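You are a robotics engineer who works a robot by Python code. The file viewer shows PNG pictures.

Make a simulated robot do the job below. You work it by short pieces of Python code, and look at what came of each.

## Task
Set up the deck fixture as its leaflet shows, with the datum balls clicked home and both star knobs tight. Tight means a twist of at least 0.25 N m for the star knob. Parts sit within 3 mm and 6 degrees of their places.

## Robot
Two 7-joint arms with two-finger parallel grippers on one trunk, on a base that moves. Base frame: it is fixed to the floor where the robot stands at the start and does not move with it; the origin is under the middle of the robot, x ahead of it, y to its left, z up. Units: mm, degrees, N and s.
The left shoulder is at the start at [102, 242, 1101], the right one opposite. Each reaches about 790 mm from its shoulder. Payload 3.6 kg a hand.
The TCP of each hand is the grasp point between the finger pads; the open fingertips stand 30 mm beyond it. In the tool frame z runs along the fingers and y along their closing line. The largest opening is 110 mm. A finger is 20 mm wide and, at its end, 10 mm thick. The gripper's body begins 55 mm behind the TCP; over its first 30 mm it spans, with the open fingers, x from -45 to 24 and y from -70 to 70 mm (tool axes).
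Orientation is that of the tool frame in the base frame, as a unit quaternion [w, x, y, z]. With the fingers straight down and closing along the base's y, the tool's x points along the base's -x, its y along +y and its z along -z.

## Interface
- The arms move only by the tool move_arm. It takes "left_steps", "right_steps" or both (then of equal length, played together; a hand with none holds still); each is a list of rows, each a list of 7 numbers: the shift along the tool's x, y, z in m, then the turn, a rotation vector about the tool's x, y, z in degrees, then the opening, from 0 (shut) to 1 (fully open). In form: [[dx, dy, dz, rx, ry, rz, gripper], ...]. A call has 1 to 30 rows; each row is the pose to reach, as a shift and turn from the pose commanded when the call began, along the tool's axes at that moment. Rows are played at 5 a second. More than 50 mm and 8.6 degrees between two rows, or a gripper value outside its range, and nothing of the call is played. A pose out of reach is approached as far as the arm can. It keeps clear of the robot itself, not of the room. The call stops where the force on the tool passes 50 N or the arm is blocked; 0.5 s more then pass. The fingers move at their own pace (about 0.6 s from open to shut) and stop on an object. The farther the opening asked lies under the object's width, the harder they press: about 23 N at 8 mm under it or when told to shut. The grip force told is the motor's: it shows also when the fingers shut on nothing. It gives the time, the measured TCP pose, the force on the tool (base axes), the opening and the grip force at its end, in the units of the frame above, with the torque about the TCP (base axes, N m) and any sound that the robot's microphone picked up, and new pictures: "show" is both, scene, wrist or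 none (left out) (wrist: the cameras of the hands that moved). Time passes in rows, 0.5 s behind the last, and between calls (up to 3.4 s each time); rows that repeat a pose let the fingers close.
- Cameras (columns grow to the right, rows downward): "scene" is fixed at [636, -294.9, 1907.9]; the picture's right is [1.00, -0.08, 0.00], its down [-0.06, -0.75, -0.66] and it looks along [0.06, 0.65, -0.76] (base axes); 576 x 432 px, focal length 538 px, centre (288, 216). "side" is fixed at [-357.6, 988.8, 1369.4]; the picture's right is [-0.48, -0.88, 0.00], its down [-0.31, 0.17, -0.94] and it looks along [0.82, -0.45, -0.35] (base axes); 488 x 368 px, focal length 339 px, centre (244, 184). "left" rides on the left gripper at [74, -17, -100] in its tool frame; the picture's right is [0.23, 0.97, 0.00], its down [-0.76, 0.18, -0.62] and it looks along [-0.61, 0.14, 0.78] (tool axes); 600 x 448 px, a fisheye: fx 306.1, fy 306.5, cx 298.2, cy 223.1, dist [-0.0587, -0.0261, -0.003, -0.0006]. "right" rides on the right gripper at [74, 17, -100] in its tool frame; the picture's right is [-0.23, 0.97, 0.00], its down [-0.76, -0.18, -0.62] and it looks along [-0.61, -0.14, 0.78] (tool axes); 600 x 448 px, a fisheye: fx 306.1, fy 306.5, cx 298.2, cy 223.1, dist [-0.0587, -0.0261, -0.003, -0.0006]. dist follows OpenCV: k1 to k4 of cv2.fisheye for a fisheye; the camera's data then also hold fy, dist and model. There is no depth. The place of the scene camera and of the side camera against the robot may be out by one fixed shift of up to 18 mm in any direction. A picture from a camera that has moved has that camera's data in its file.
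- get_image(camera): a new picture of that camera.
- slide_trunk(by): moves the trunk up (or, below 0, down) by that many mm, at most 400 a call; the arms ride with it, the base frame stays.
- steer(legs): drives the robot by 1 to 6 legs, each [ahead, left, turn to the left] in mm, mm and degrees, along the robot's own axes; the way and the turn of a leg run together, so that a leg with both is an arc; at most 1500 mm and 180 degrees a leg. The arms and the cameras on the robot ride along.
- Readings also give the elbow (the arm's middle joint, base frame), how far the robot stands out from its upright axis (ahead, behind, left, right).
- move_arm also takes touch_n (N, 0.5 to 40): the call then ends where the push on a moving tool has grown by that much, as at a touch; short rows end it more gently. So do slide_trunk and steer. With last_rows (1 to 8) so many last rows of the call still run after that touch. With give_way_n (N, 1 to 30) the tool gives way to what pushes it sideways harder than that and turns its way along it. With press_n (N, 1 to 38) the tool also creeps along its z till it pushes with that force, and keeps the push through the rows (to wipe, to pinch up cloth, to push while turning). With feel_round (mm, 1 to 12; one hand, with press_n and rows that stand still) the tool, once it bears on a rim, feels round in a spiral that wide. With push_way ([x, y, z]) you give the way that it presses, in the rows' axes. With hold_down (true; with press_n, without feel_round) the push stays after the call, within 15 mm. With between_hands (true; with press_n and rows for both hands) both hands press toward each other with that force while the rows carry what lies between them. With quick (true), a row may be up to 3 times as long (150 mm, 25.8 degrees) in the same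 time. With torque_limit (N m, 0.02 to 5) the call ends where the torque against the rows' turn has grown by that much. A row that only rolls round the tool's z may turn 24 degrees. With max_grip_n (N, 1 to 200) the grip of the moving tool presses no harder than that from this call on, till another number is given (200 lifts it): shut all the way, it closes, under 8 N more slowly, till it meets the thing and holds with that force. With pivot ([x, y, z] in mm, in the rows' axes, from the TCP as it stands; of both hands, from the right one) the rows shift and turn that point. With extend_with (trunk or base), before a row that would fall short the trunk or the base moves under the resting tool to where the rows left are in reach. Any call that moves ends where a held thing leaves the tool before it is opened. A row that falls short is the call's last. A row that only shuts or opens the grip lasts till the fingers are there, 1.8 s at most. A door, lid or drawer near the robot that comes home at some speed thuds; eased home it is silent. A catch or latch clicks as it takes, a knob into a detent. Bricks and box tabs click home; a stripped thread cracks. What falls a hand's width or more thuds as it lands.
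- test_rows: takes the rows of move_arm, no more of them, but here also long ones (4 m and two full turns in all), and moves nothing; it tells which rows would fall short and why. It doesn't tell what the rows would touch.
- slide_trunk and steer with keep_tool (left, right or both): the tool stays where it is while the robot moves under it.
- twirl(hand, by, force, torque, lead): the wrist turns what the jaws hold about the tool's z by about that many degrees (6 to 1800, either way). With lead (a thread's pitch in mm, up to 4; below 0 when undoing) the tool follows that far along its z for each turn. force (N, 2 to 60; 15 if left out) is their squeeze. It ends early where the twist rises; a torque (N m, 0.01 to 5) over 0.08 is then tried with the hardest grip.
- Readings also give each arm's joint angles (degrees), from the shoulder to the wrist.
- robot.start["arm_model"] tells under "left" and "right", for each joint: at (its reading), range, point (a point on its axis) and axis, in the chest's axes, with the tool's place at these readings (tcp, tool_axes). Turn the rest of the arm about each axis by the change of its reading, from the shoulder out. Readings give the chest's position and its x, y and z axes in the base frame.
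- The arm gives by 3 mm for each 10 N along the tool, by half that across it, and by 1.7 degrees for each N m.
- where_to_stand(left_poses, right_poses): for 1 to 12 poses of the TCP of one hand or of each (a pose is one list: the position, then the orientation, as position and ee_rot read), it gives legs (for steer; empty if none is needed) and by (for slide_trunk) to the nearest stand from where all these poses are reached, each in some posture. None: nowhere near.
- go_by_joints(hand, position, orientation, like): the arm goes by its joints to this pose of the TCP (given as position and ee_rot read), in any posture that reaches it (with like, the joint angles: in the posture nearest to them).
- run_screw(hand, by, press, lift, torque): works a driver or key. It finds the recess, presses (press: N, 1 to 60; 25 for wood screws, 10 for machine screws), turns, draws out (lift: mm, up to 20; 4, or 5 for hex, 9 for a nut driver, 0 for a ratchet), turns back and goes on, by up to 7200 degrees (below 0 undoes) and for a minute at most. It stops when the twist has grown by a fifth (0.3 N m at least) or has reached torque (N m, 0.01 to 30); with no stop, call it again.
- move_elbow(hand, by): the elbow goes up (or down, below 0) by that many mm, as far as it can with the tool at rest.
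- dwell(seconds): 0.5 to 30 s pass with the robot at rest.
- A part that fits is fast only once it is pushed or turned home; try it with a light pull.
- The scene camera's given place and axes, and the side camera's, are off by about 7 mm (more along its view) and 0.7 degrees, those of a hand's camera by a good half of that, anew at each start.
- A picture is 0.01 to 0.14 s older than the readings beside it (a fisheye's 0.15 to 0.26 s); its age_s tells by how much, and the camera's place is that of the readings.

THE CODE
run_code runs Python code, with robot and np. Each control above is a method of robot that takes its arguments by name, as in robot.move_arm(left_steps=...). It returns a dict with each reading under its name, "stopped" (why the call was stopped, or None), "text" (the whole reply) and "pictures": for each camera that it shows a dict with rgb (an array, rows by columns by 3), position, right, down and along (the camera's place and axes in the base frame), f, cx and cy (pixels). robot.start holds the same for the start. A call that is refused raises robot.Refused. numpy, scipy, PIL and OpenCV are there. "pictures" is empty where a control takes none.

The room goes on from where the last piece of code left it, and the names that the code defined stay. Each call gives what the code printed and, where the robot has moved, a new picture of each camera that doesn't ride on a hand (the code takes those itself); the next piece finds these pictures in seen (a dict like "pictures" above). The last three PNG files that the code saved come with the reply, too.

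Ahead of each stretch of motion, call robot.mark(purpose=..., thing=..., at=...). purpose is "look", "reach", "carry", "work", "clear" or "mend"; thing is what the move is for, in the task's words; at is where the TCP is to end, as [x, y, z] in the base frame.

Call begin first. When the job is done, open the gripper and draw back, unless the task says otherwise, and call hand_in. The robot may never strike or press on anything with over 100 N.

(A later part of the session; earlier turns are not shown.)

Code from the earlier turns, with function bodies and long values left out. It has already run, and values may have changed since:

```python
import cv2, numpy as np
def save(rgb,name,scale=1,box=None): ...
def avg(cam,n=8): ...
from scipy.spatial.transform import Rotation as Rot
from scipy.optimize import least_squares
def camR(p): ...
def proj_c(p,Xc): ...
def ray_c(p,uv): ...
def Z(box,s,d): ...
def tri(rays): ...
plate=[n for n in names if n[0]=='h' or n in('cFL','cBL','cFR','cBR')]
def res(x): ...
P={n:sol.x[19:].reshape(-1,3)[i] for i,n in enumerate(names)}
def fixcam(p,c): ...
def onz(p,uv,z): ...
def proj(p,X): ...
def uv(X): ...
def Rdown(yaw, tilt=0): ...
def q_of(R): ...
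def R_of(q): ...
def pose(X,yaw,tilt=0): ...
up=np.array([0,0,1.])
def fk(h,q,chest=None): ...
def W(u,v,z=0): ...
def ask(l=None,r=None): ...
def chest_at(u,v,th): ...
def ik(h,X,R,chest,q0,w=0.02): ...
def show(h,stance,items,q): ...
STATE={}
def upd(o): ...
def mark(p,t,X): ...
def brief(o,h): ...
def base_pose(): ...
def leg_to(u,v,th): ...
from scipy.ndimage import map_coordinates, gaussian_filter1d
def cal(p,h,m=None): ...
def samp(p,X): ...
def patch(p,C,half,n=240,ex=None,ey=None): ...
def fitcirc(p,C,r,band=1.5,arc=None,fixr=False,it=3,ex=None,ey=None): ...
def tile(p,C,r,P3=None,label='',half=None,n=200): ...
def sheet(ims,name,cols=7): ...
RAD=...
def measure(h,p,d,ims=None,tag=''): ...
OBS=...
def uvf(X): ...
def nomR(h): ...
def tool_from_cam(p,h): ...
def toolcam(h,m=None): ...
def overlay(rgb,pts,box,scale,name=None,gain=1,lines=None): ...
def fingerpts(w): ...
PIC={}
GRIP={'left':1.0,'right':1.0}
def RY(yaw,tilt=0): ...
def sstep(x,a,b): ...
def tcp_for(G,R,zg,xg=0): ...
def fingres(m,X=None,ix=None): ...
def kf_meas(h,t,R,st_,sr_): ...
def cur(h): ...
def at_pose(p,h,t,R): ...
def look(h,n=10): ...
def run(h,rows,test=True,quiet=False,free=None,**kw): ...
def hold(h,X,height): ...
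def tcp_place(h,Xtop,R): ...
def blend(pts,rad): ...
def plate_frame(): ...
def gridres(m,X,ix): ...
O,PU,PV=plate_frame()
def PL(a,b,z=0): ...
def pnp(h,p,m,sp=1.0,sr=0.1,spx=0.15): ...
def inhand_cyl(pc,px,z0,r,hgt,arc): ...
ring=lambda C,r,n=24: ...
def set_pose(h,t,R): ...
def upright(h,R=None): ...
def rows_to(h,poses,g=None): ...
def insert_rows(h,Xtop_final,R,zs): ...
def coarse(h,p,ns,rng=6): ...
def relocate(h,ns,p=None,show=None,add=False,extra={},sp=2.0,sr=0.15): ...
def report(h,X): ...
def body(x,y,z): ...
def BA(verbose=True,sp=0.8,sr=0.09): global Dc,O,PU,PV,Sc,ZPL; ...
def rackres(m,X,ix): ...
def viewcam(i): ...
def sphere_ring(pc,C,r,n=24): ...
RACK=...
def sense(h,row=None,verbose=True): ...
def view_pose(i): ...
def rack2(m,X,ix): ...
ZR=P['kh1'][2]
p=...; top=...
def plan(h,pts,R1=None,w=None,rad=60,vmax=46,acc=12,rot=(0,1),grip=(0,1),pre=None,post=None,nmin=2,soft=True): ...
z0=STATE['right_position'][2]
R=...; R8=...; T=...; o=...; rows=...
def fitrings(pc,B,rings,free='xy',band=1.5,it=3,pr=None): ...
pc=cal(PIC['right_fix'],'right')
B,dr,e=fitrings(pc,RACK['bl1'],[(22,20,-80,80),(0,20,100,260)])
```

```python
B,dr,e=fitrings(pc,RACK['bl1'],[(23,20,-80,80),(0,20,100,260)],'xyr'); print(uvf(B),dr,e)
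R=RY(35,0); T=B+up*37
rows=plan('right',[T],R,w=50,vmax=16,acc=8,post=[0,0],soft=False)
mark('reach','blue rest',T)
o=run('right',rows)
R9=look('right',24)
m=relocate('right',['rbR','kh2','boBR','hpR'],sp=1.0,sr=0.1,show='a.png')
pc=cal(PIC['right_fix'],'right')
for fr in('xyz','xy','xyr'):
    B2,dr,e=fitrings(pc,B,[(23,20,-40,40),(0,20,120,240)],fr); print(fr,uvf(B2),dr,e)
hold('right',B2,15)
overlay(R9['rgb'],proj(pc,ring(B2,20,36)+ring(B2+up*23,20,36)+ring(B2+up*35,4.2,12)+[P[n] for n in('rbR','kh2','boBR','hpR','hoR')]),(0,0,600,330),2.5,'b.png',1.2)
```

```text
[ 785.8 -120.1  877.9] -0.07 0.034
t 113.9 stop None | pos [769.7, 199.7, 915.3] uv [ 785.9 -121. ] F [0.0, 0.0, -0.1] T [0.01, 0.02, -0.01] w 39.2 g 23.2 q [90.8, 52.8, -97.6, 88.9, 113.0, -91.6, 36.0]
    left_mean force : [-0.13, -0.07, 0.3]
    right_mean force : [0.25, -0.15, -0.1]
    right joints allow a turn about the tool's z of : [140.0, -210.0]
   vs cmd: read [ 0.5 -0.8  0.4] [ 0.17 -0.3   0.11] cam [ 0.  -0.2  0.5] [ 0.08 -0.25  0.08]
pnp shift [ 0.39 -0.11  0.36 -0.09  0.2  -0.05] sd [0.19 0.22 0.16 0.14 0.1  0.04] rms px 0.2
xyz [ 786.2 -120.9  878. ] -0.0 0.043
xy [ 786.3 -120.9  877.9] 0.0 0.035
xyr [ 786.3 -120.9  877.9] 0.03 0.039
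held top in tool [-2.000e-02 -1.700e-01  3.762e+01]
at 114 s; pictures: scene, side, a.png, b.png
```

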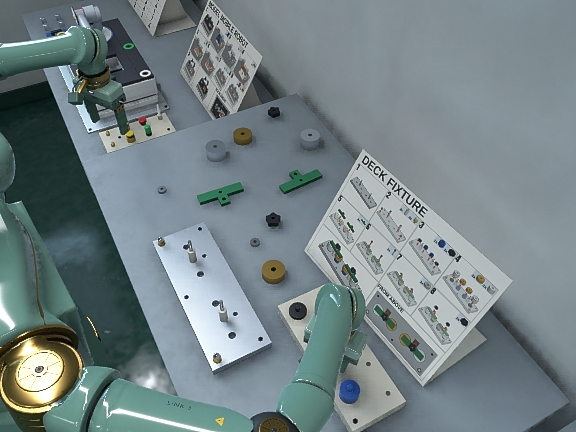

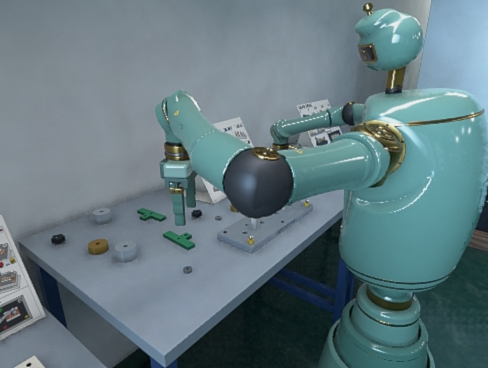

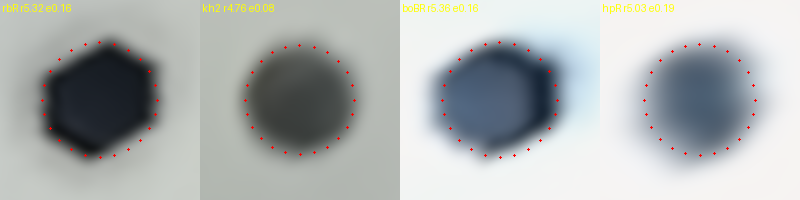

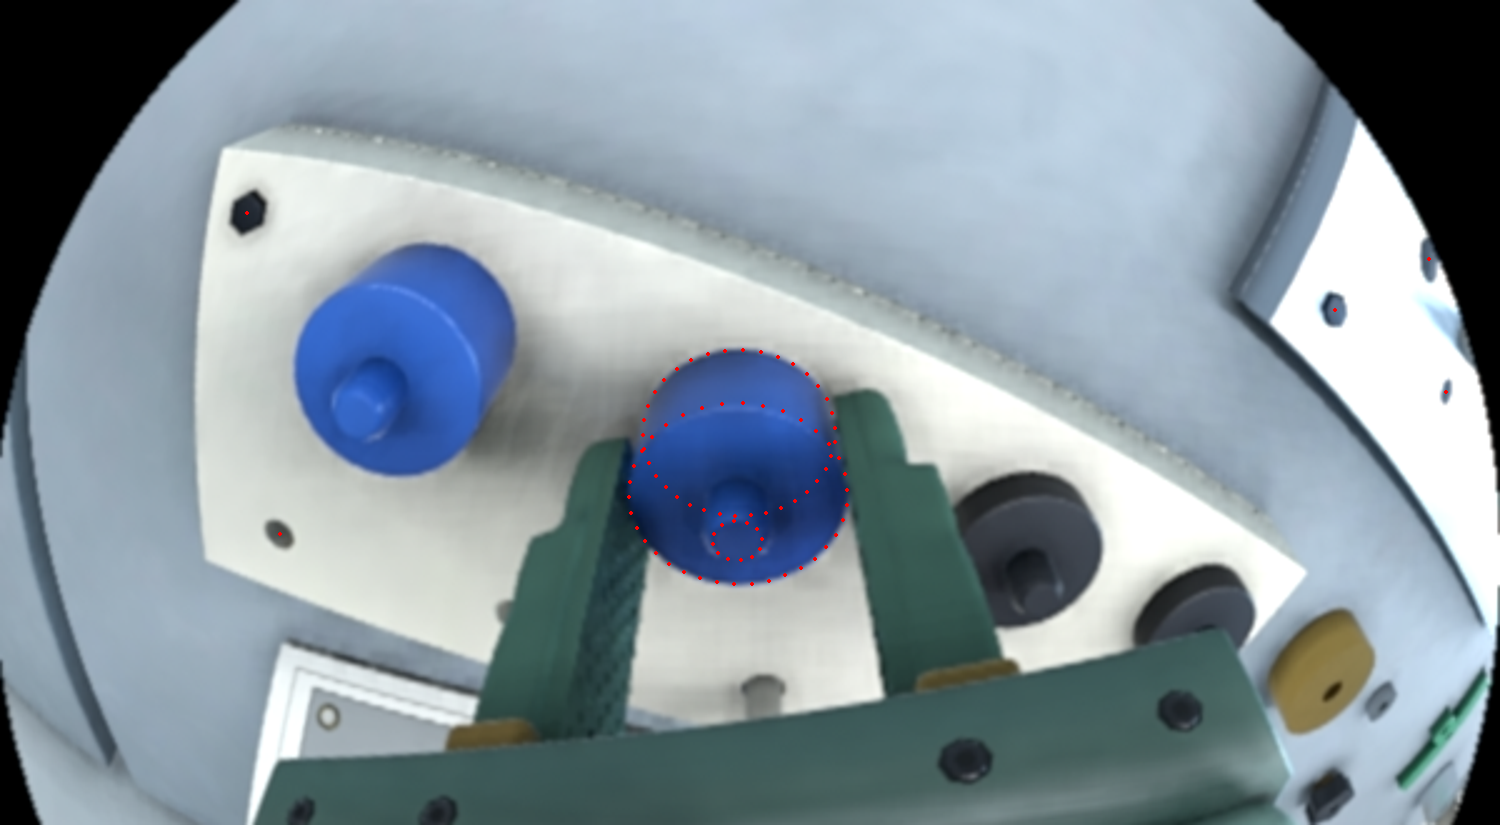

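```python
def showplate(h,extra=[],name='a.png',key=None):
    p=PIC[h]; pc=cal(PIC[key] if key else p,h); t,Rt=cur(h)
    overlay(p['rgb'],proj(pc,[P[n] for n in plate+['boF','boBR','boBL']]+list(extra)),(0,0,600,330),2.5,name)
R=upright('right',RY(50,0)); T=tcp_place('right',PL(0,45,32),R); t0,_=cur('right')
rows=plan('right',[t0+up*110,T+up*85,T],R,rad=[(65,70),(45,40)],rot=(.2,.8))
print(len(rows))
mark('carry','blue rest',T)
o=run('right',rows)
look('right',24); showplate('right')
```

```text
20
t 118.0 stop None | pos [496.1, 453.9, 940.1] uv [635.2 220.7] F [0.5, 0.4, -3.1] T [0.01, 0.03, 0.02] w 39.2 g 23.1 q [97.3, 7.0, -103.2, 96.7, 115.1, -91.6, 74.3]
    right joints allow a turn about the tool's z of : [140.0, -270.0]
   vs cmd: read [-0.4  0.8 -1.1] [ 0.09 -0.3  -0.13] cam [-2.   1.  -0.4] [ 0.19 -0.26 -0.15]
at 118 s; pictures: scene, side, a.png
```

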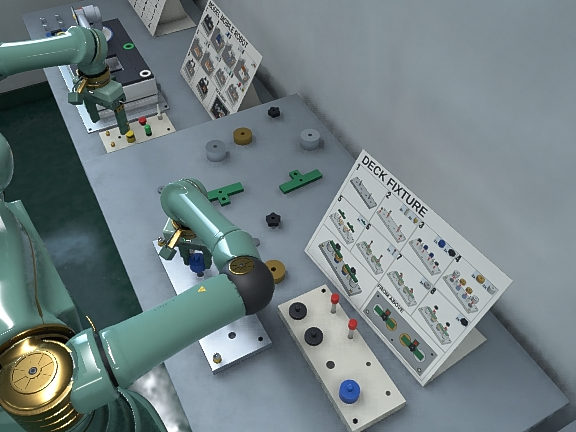

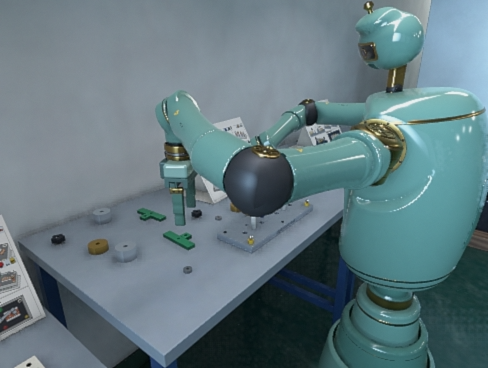

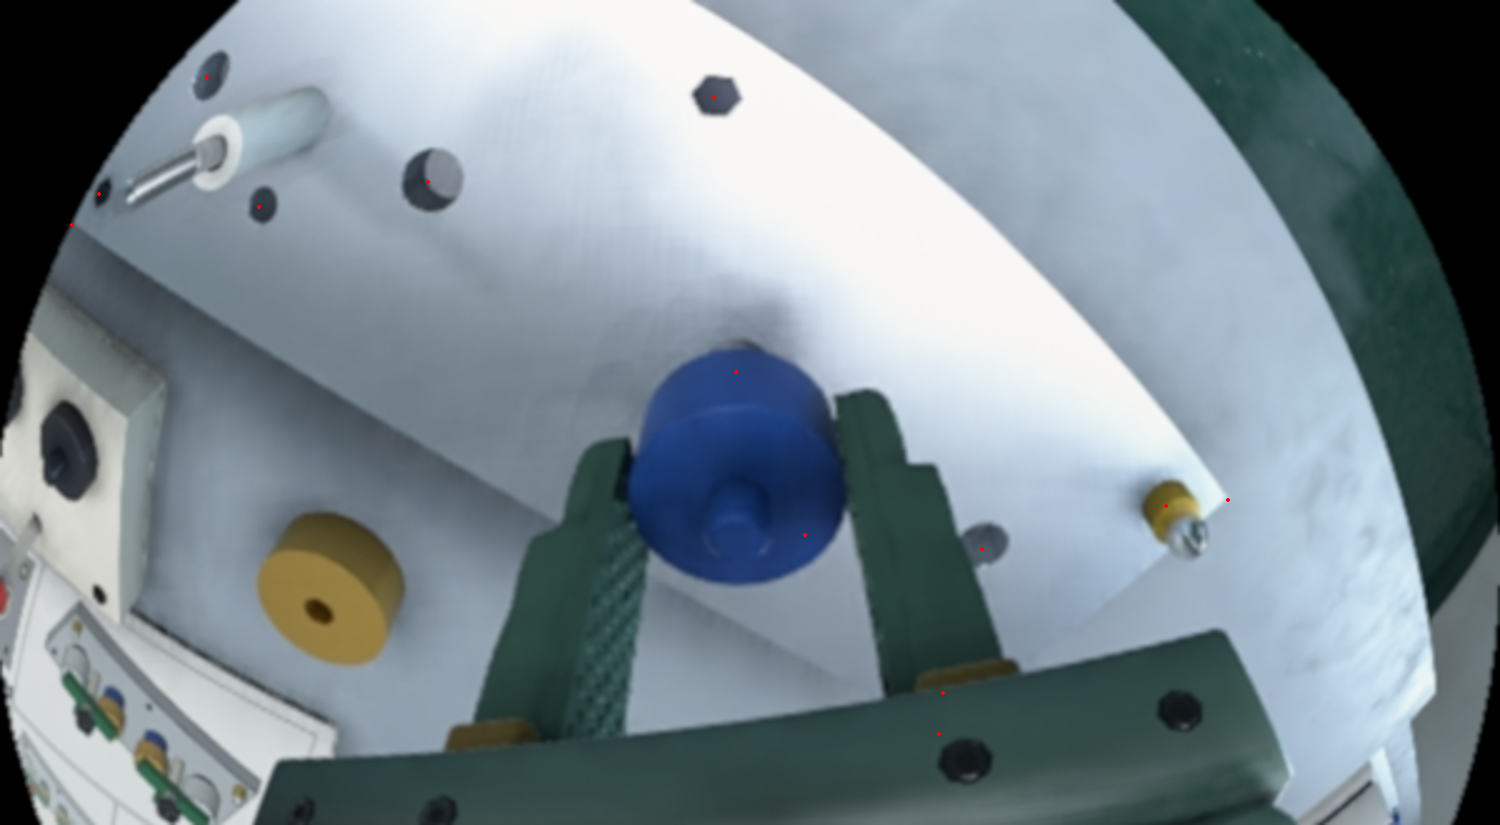

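```python
m=relocate('right',['hiR','hoR','hpR','boF','hoL'],show='a.png',add=True,extra=dict(br1=None)); OBS[-1]['s']=0.2
top,bot=report('right',PL(0,45,0)); pc=cal(PIC['right_fix'],'right')
for fr in('xyz','xy'):
    B2,dr,e=fitrings(pc,top,[(23,20,-40,40),(0,20,120,165),(0,20,200,240)],fr); print(fr,uvf(B2-top),dr,e)
overlay(PIC['right']['rgb'],proj(pc,ring(top,20,36)+ring(top+up*23,20,36)+ring(P['hiL'],8.2)+ring(P['hoL'],8.2)),(240,120,420,245),7,'b.png',1.2)
```

```text
pnp shift [ 0.65 -0.19  1.57 -0.    0.07 -0.08] sd [0.19 0.15 0.14 0.09 0.15 0.04] rms px 0.09
axis [-0.0032 -0.0023  1.    ] bottom [ 0.2  0.6 17.9] top [ 0.1  0.6 32.9]
xyz [-0.2 -0.1  0.3] -0.0 0.066
xy [0. 0. 0.] 0.0 0.066
at 118 s; pictures: a.png, b.png
```

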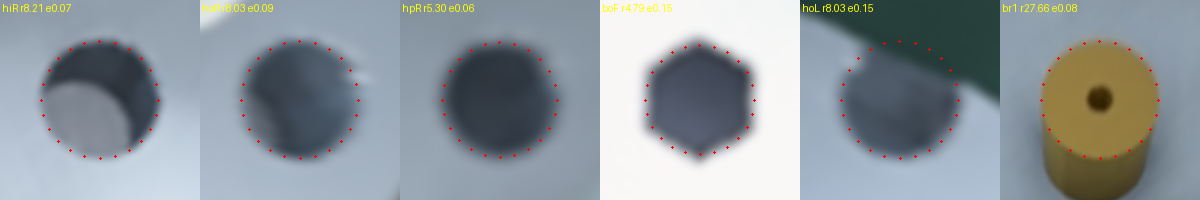

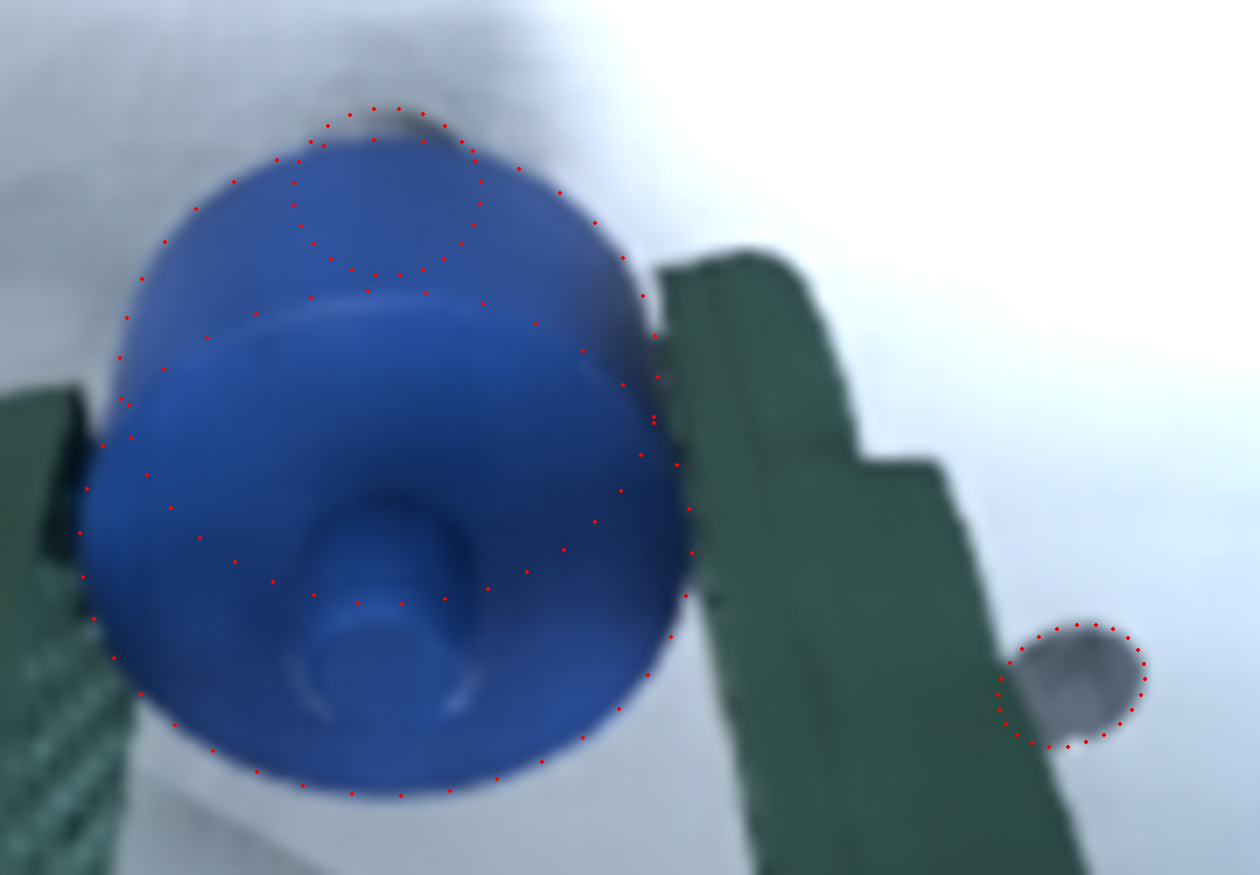

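```python
def seat(h,X,zs,thing,feat,touch=8):
    R=upright(h); rows,T=insert_rows(h,X,R,zs)
    mark('carry',thing,T)
    o=run(h,rows,touch_n=touch)
    look(h,16); m=relocate(h,feat,sp=1.0,sr=0.1); return report(h,X)
top,bot=seat('right',PL(0,45,0),[28,24,21,18,15,12,8,5,2,0,-2,-3.5],'blue rest',['hiR','hpR','boF'])
showplate('right',ring(top,20),key='right_fix')
```

```text
t 121.4 stop stopped in row 12 (right hand): the force on the tool changed by as much as was asked; the commanded pose now lies on the row's line, as far along as the tool got | pos [495.9, 454.7, 907.5] uv [635.3 221.5] F [2.0, 0.1, -0.1] T [0.0, -0.01, 0.01] w 39.2 g 22.5 q [93.4, 6.3, -105.0, 94.6, 110.5, -89.4, 73.1]
    right joints allow a turn about the tool's z of : [130.0, -270.0]
    stopped in row 12 (right hand) : the force on the tool changed by as much as was asked; the commanded pose now lies on the row's line, as far along as the tool got
pnp shift [ 0.96 -1.36  0.48 -0.01 -0.01 -0.03] sd [0.11 0.08 0.26 0.1  0.1  0.05] rms px 0.02
axis [-0.0051 -0.001   1.    ] bottom [  0.3   0.5 -15.6] top [ 0.3  0.5 -0.6]
at 121 s; pictures: scene, side, a.png
```

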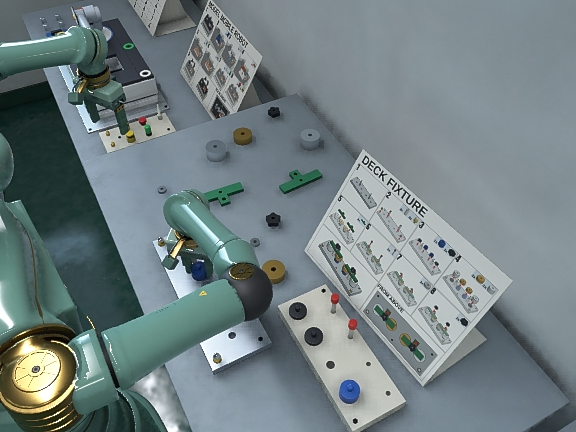

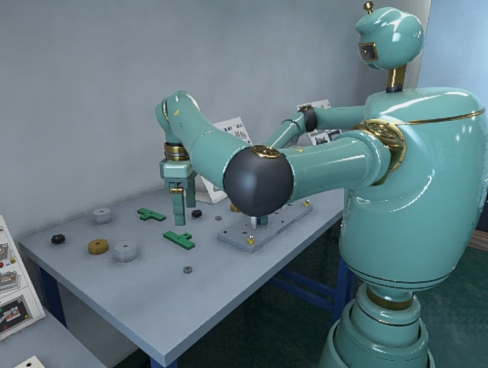

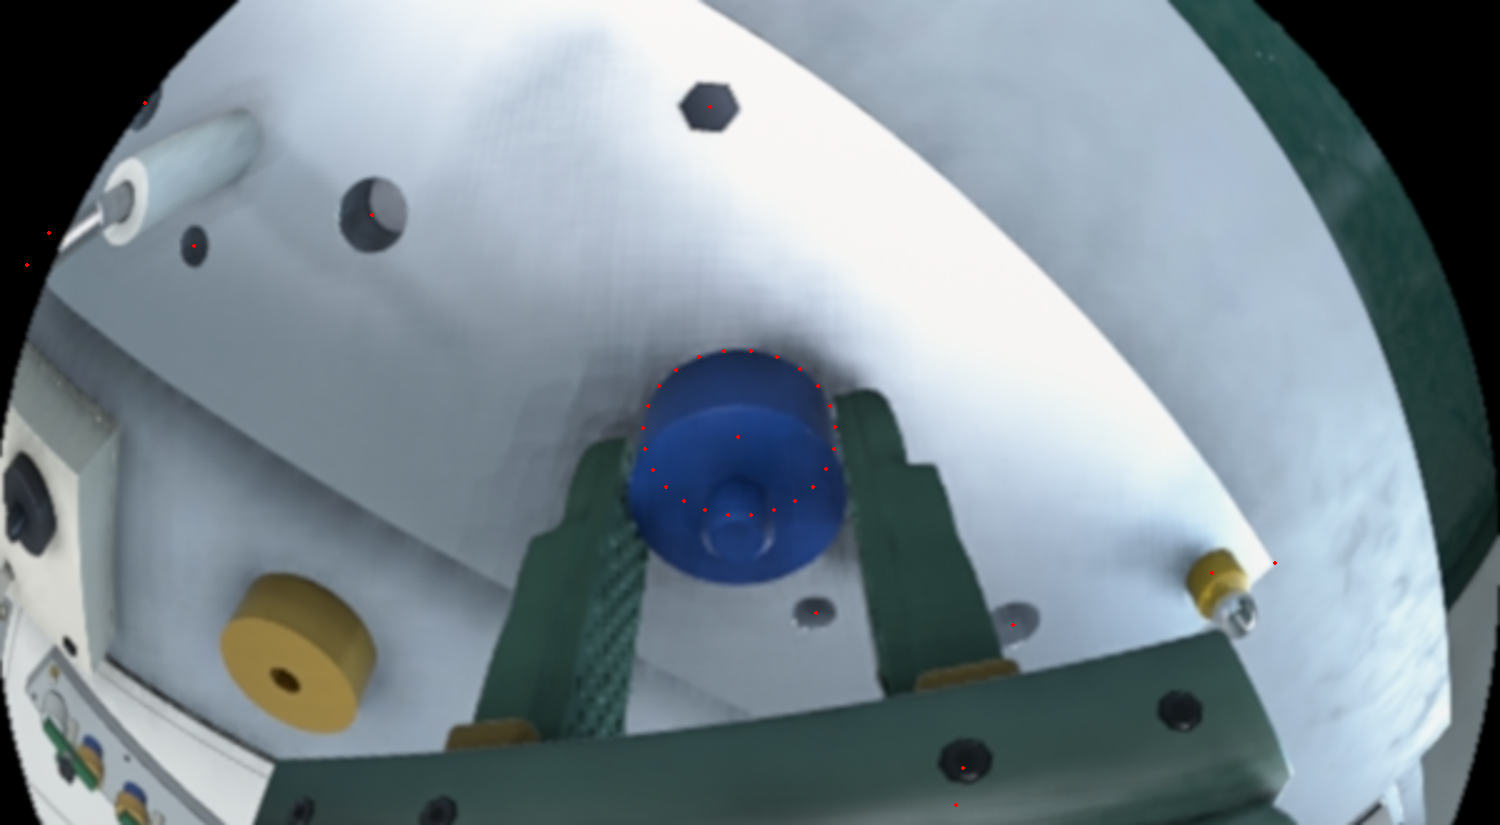

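```python
def showrack(h='right',name='a.png',key=None,extra=[]):
    p=PIC[h]; pc=cal(PIC[key] if key else p,h)
    overlay(p['rgb'],proj(pc,[P[n] for n in('rbR','rbL','kFR','kBR','kBL','kFL','kh1','kh2','r1','r2','boBR','hoR','hpR')]+list(RACK.values())+list(extra)),(0,0,600,330),2.5,name)
t0,_=cur('right'); R=RY(35,0); T=RACK['bl2']+up*(45+30)
rows=plan('right',[t0+up*115,T+up*55,T],R,w=54,pre=[52],rad=[(45,45),(90,50)],rot=(.2,.85),grip=(.2,.6))
print(len(rows))
mark('reach','blue rest',T)
o=run('right',rows,free=False)
look('right',24); showrack()
```

```text
22
t 126.4 stop None | pos [798.3, 136.8, 950.0] uv [ 787.3 -190.1] F [-0.4, -1.1, 0.3] T [-0.02, 0.02, 0.01] w 53.3 g 0.0 q [95.2, 60.2, -98.6, 86.6, 118.5, -95.2, 26.9]
    right joints allow a turn about the tool's z of : [150.0, -200.0]
at 126 s; pictures: scene, side, a.png
```

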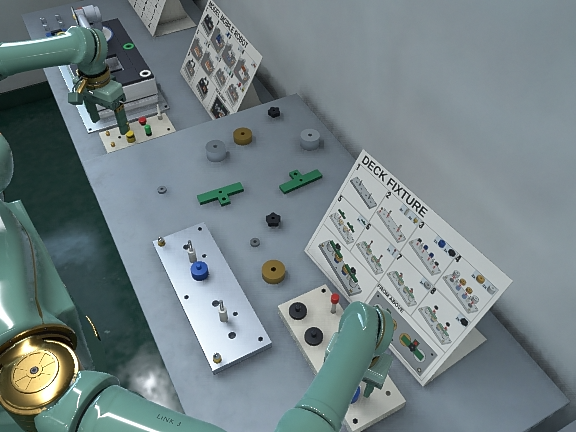

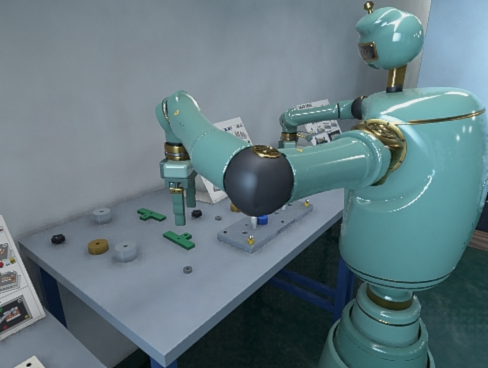

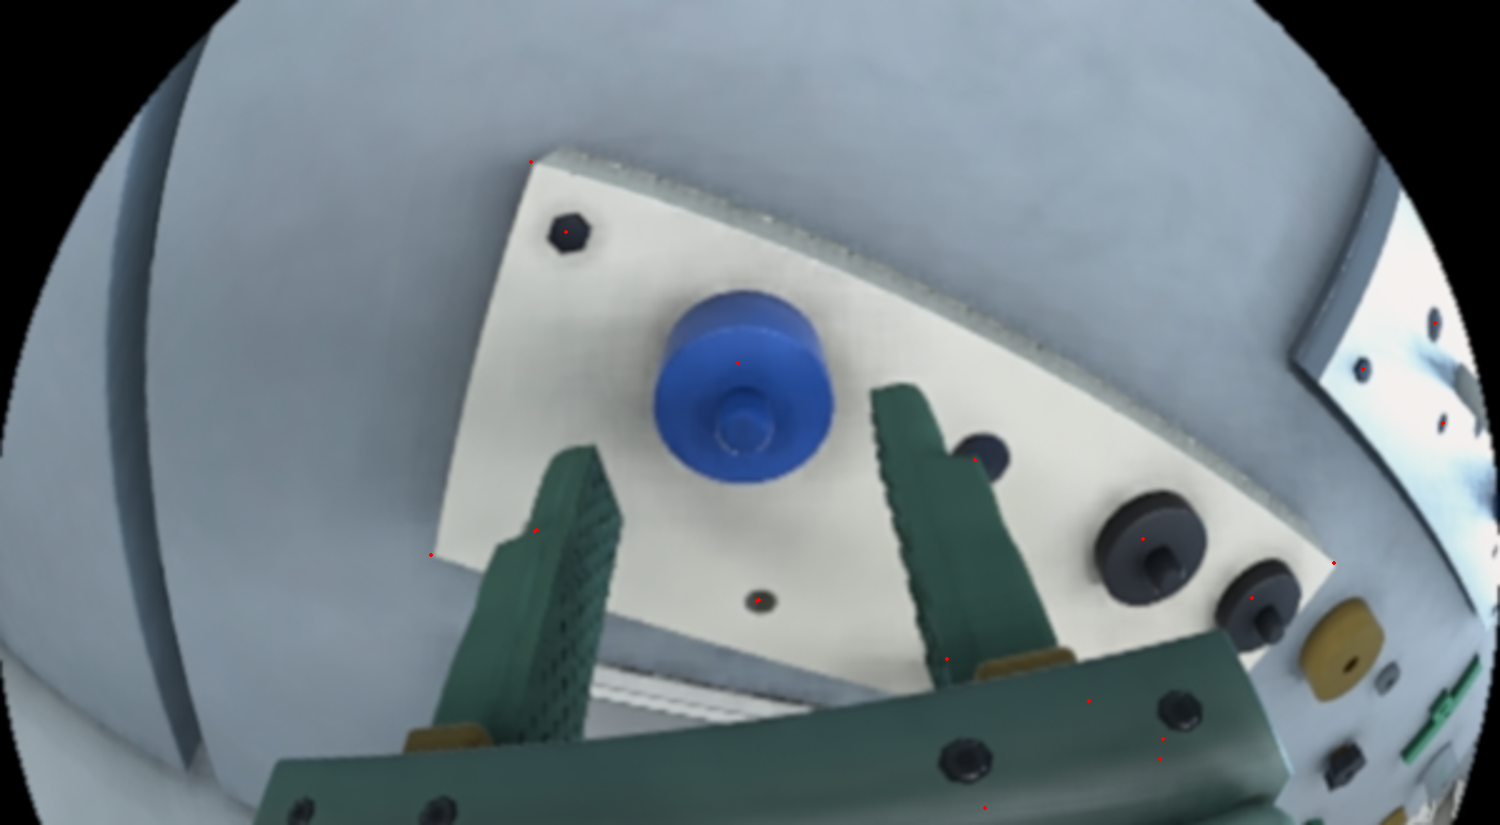

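```python
def grip_round(h,B,hh,r,tip,w,thing,R=None,arcs=None):
    pc=cal(PIC[h],h) if PIC.get(h+'_fix') is None else cal(PIC[h+'_fix'],h)
    R=cur(h)[1] if R is None else R; T=B+up*(tip+30)
    rows=plan(h,[T],R,w=w,vmax=16,acc=8,post=[0,0],soft=False)
    mark('reach',thing,T)
    o=run(h,rows); p=look(h,24); pc=cal(p,h)
    out={}
    for fr in('xy','xyz'):
        out[fr],dr,e=fitrings(pc,B,arcs or [(hh,r,-40,40),(0,r,120,240)],fr,band=2.2); print(fr,uvf(out[fr]),dr,e)
    return o,out,pc
m=relocate('right',['rbR','kh1','boBR','hoR'],sp=1.0,sr=0.1); pc=cal(PIC['right_fix'],'right')
B,dr,e=fitrings(pc,RACK['bl2'],[(23,20,-80,80),(0,20,100,260)],'xyr'); print(uvf(B),dr,e)
o,out,pc=grip_round('right',B,23,20,7,50,'blue rest',RY(35,0))
hold('right',out['xyz'],15)
if 37<o['right_width']<41:
    R=upright('right',RY(50,0)); T=tcp_place('right',PL(0,-45,31),R); t0,_=cur('right')
    rows=plan('right',[t0+up*110,T+up*85,T],R,rad=[(65,70),(40,38)],rot=(.2,.8))
    mark('carry','blue rest',T)
    o=run('right',rows)
    look('right',24); showplate('right')
```

```text
pnp shift [ 0.33 -0.78  0.01 -0.02  0.12  0.07] sd [0.21 0.15 0.32 0.1  0.09 0.05] rms px 0.16
[ 785.8 -190.   877.9] -0.1 0.065
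t 128.6 stop None | pos [796.9, 137.3, 915.5] uv [ 786.2 -189.1] F [0.4, 0.2, -0.7] T [0.0, -0.03, 0.01] w 39.2 g 22.7 q [90.8, 59.2, -98.6, 85.3, 114.2, -89.9, 25.3]
    left_mean force : [0.52, 0.04, -0.37]
    right_mean force : [-0.18, 0.02, -0.06]
    right joints allow a turn about the tool's z of : [150.0, -200.0]
   vs cmd: read [0.  1.  0.6] [-0.1  -0.06 -0.3 ] cam [-1.4  1.1  0.2] [-0.   -0.08 -0.24]
xy [ 785.4 -189.8  877.9] 0.0 0.068
xyz [ 785.2 -189.9  878.2] -0.0 0.05
held top in tool [ 0.76 -0.13 36.92]
t 132.7 stop None | pos [531.4, 371.5, 940.4] uv [635. 131.] F [0.9, 0.3, -3.5] T [0.0, 0.02, -0.02] w 39.2 g 23.0 q [98.0, 23.4, -104.3, 111.7, 112.4, -91.8, 72.9]
    right joints allow a turn about the tool's z of : [130.0, -270.0]
   vs cmd: read [-1.   0.3  0.9] [-0.16 -0.06  0.28] cam [-3.  -0.3  0.8] [-0.07 -0.05  0.23]
at 133 s; pictures: scene, side, a.png
```

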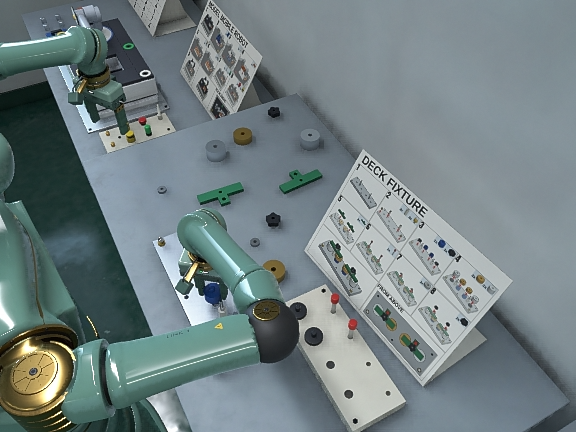

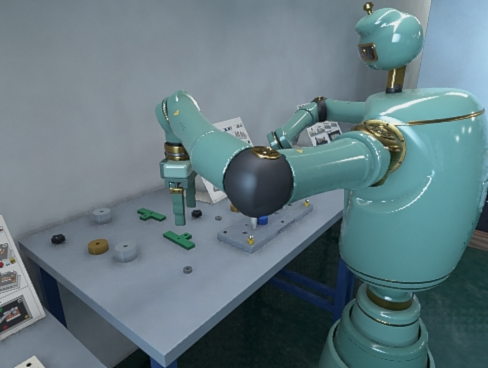

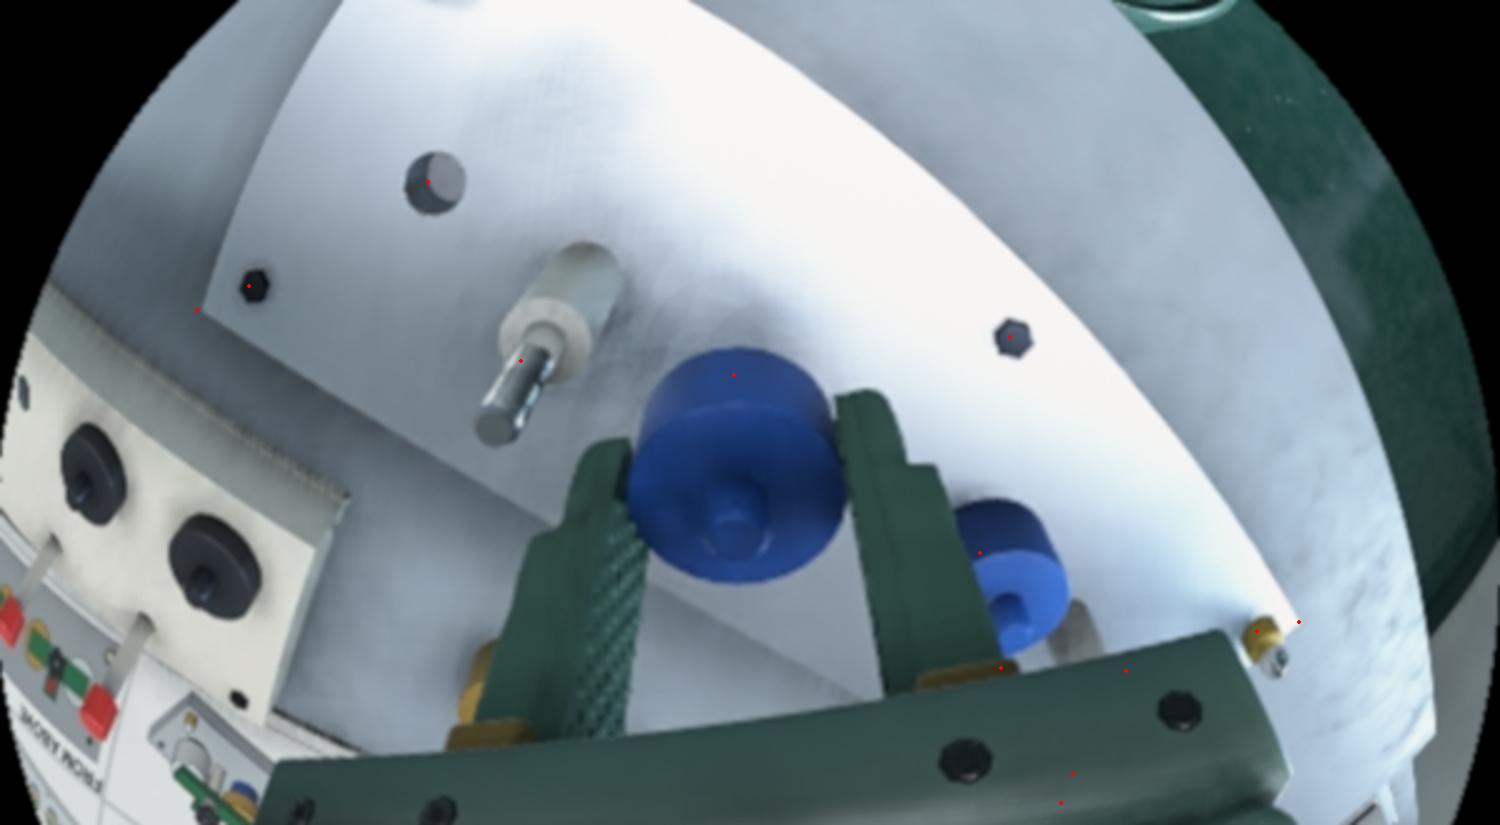

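```python
P['tR']=PL(0,-90,74.8); P['tL']=PL(0,90,74.8); RAD['tR']=RAD['tL']=3.0
m=relocate('right',['hoR','boBR','boF','rbL'],show='a.png',sr=0.1)
top,bot=report('right',PL(0,-45,0)); pc=cal(PIC['right_fix'],'right')
C,r,e,_=fitcirc(pc,P['tR'],3.2,band=1.0); print('stud top',uvf(C-P['tR']),r)
B2,dr,e=fitrings(pc,top,[(23,20,-40,40),(0,20,120,240)],'xyz'); print('slip',uvf(B2-top),e)
if np.linalg.norm((B2-top)[:2])<0.5 and np.linalg.norm((C-P['tR'])[:2])<0.8:
    top,bot=seat('right',PL(0,-45,0),[27,23.5,20.5,18,15,12,8,5,2,0,-2,-3.5],'blue rest',['hoR','boBR','boF'])
    showplate('right',ring(top,20),name='b.png',key='right_fix')
```

```text
pnp shift [ 0.99 -1.32  0.91 -0.04  0.11 -0.01] sd [0.11 0.17 0.16 0.1  0.06 0.04] rms px 0.07
axis [0.001  0.0024 1.    ] bottom [-1.1 -1.1 17.6] top [-1.  -1.1 32.6]
stud top [-0.4 -0.   0. ] 3.473110047250988
slip [-0.  -0.   0.1] 0.036
t 135.9 stop stopped in row 12 (right hand): the force on the tool changed by as much as was asked; the commanded pose now lies on the row's line, as far along as the tool got | pos [532.9, 371.2, 907.1] uv [636.3 130.1] F [-1.4, 0.0, -1.2] T [-0.01, 0.06, 0.01] w 39.2 g 23.3 q [93.7, 23.0, -105.6, 109.6, 106.8, -89.4, 71.4]
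    right joints allow a turn about the tool's z of : [120.0, -250.0]
    stopped in row 12 (right hand) : the force on the tool changed by as much as was asked; the commanded pose now lies on the row's line, as far along as the tool got
pnp shift [ 1.17 -0.57  1.15 -0.01 -0.02 -0.04] sd [0.1  0.11 0.12 0.1  0.08 0.04] rms px 0.02
axis [-0.001  -0.0048  1.    ] bottom [  1.1  -0.3 -15.3] top [ 1.  -0.4 -0.3]
at 136 s; pictures: scene, side, a.png, b.png
```

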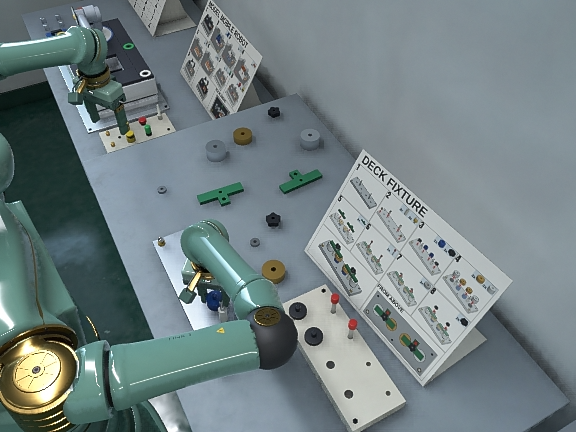

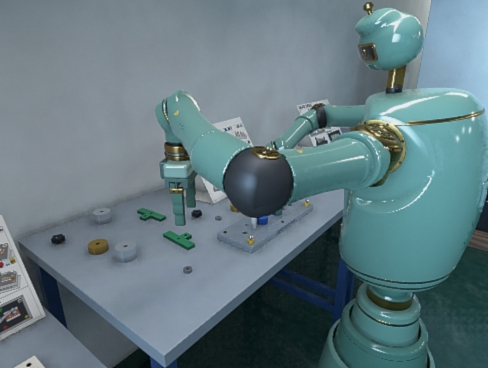

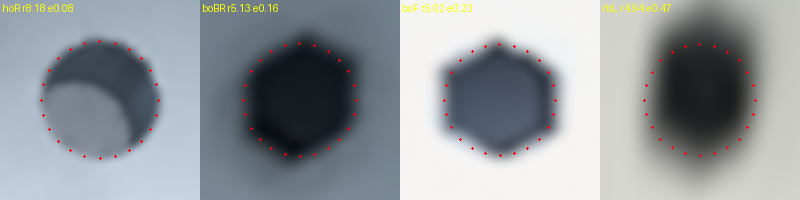

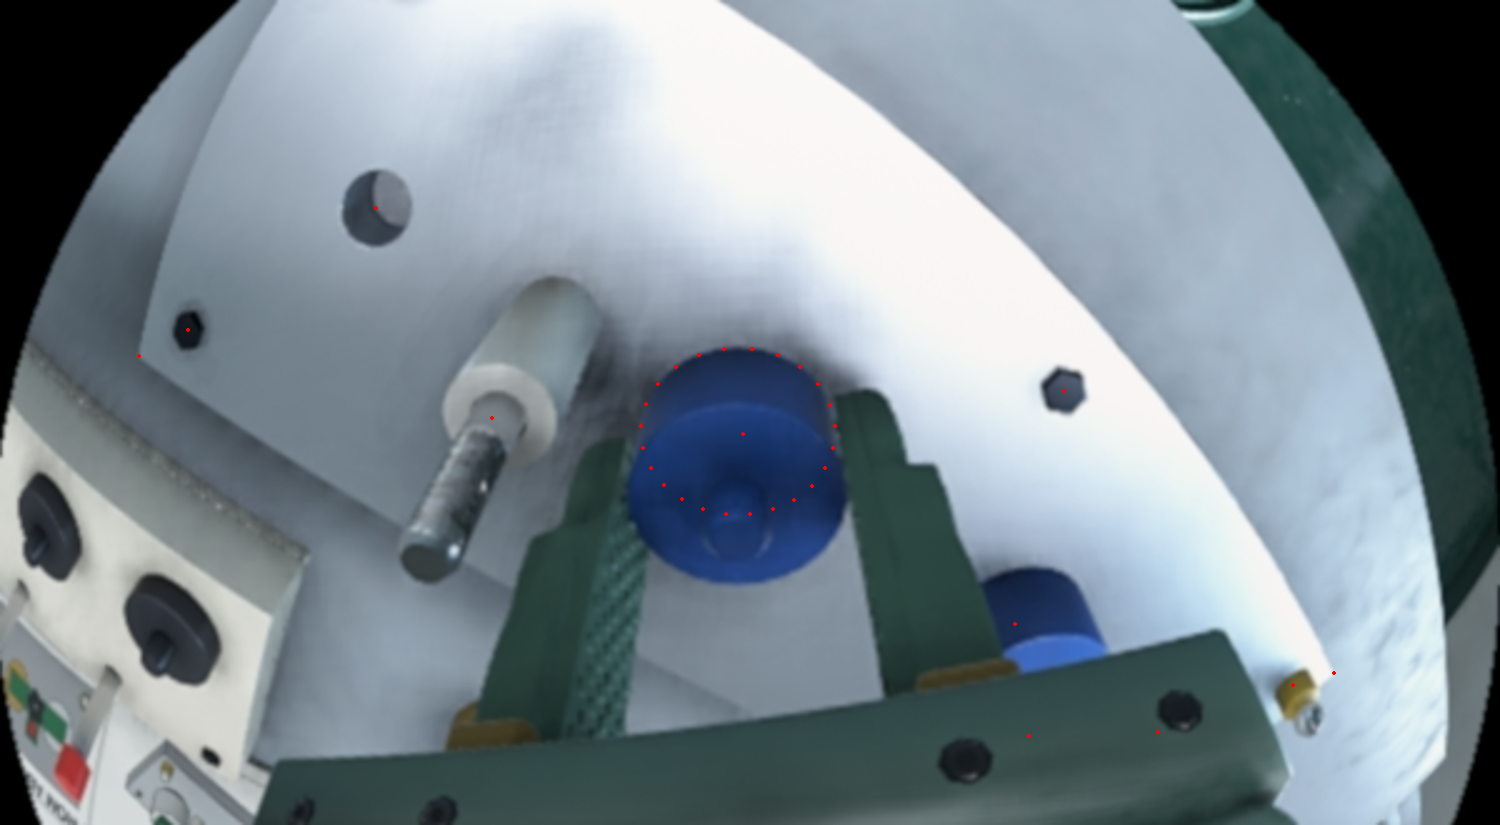

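```python
t0,_=cur('right'); R=RY(40,0); T=RACK['bk1']+up*(34+30)
rows=plan('right',[t0+up*112,T+up*66,T],R,w=54,pre=[52],rad=[(42,45),(80,55)],rot=(.25,.85),grip=(.2,.6))
print(len(rows))
mark('reach','black rest',T)
o=run('right',rows,free=False)
look('right',24); showrack()
```

```text
17
t 139.6 stop None | pos [713.4, 328.7, 941.2] uv [785.2  19.7] F [0.7, -0.5, -0.2] T [0.0, -0.02, -0.01] w 53.5 g 0.1 q [95.7, 34.3, -100.7, 86.5, 117.2, -93.6, 47.3]
    right joints allow a turn about the tool's z of : [140.0, -230.0]
at 140 s; pictures: scene, side, a.png
```

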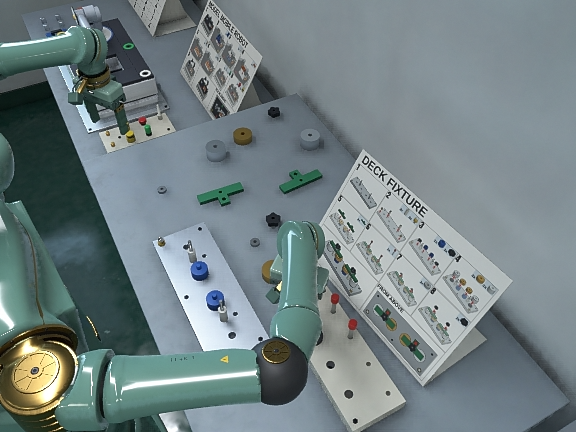

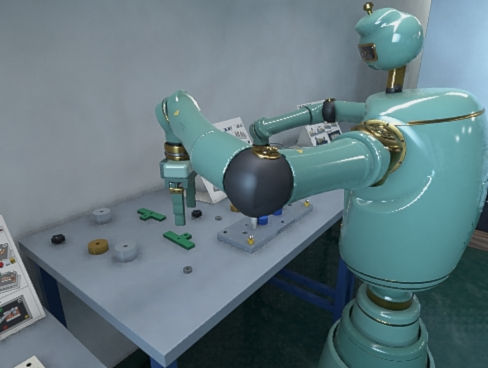

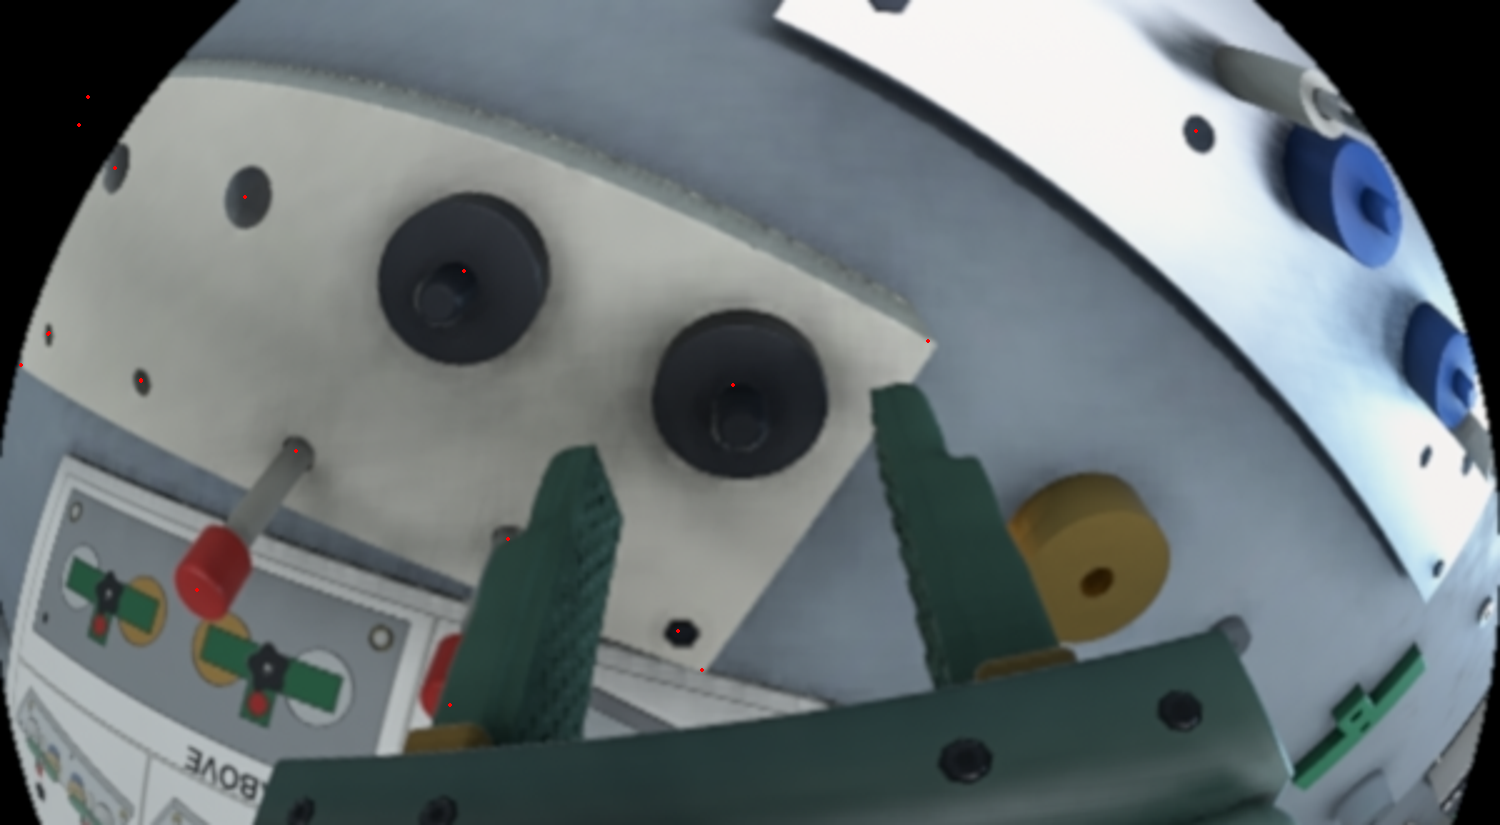

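```python
P['kh3']=W(785.3,-120.2,ZR); P['kh4']=W(785.3,-190.2,ZR); RAD['kh3']=RAD['kh4']=9
m=relocate('right',['rbL','kh1','kh3','hpR','hpL'],sp=1.0,sr=0.1,show='a.png'); pc=cal(PIC['right_fix'],'right')
for n in('bk2','bk1'):
  for hh in (8,9):
    for fr in('xyz','xyr'):
        B,dr,e=fitrings(pc,RACK[n],[(hh,20,-80,80),(0,20,100,260)],fr); print(n,hh,fr,uvf(B),dr,e)
o,out,pc=grip_round('right',B,9,20,2.5,50,'black rest',RY(40,0))
hold('right',out['xyz'],15)
m=relocate('right',['rbL','kh1','kh3','hpR'],sp=1.0,sr=0.1); pc=cal(PIC['right_fix'],'right')
B2,dr,e=fitrings(pc,B,[(9,20,-40,40),(0,20,120,240)],'xyr'); t,Rt=cur('right'); print(uvf(B2),dr,(Rt.T@(B2-t)).round(2))
showrack(name='b.png',key='right_fix',extra=ring(B2,20)+ring(B2+up*9,20))
```

```text
pnp shift [ 0.42 -1.1  -0.65  0.05  0.01 -0.05] sd [0.15 0.13 0.13 0.07 0.07 0.03] rms px 0.11
bk2 8 xyz [785.3 -50.2 879.2] -0.0 0.069
bk2 8 xyr [785.8 -50.5 877.9] 0.17 0.067
bk2 9 xyz [785.8 -50.5 877.3] -0.0 0.05
bk2 9 xyr [785.5 -50.3 877.9] -0.09 0.037
bk1 8 xyz [785.4  19.9 879.1] -0.0 0.068
bk1 8 xyr [785.9  20.2 877.9] 0.16 0.069
bk1 9 xyz [785.9  20.2 877.3] -0.0 0.064
bk1 9 xyr [785.6  20.  877.9] -0.09 0.065
t 141.8 stop None | pos [714.0, 330.3, 912.1] uv [786.4  20.9] F [-0.6, -0.3, 1.0] T [-0.01, -0.04, -0.03] w 38.6 g 22.9 q [92.2, 33.5, -100.7, 84.4, 113.8, -90.7, 45.4]
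    left_mean force : [-0.07, 0.08, 0.05]
    right_mean force : [-0.5, 0.13, 1.22]
    right joints allow a turn about the tool's z of : [140.0, -220.0]
   vs cmd: read [0.3 1.2 1.7] [0.1  0.06 0.04] cam [-1.1  1.6  0.5] [0.02 0.11 0.08]
xy [785.9  20.6 877.9] -0.0 0.066
xyz [786.   20.7 877.6] -0.0 0.038
held top in tool [-0.16 -0.25 33.49]
pnp shift [ 0.83 -1.15  0.34  0.1   0.01  0.  ] sd [0.11 0.1  0.1  0.07 0.06 0.03] rms px 0.04
[786.4  19.4 877.9] 0.01 [-0.17 -0.26 33.51]
at 142 s; pictures: scene, side, a.png, b.png
```

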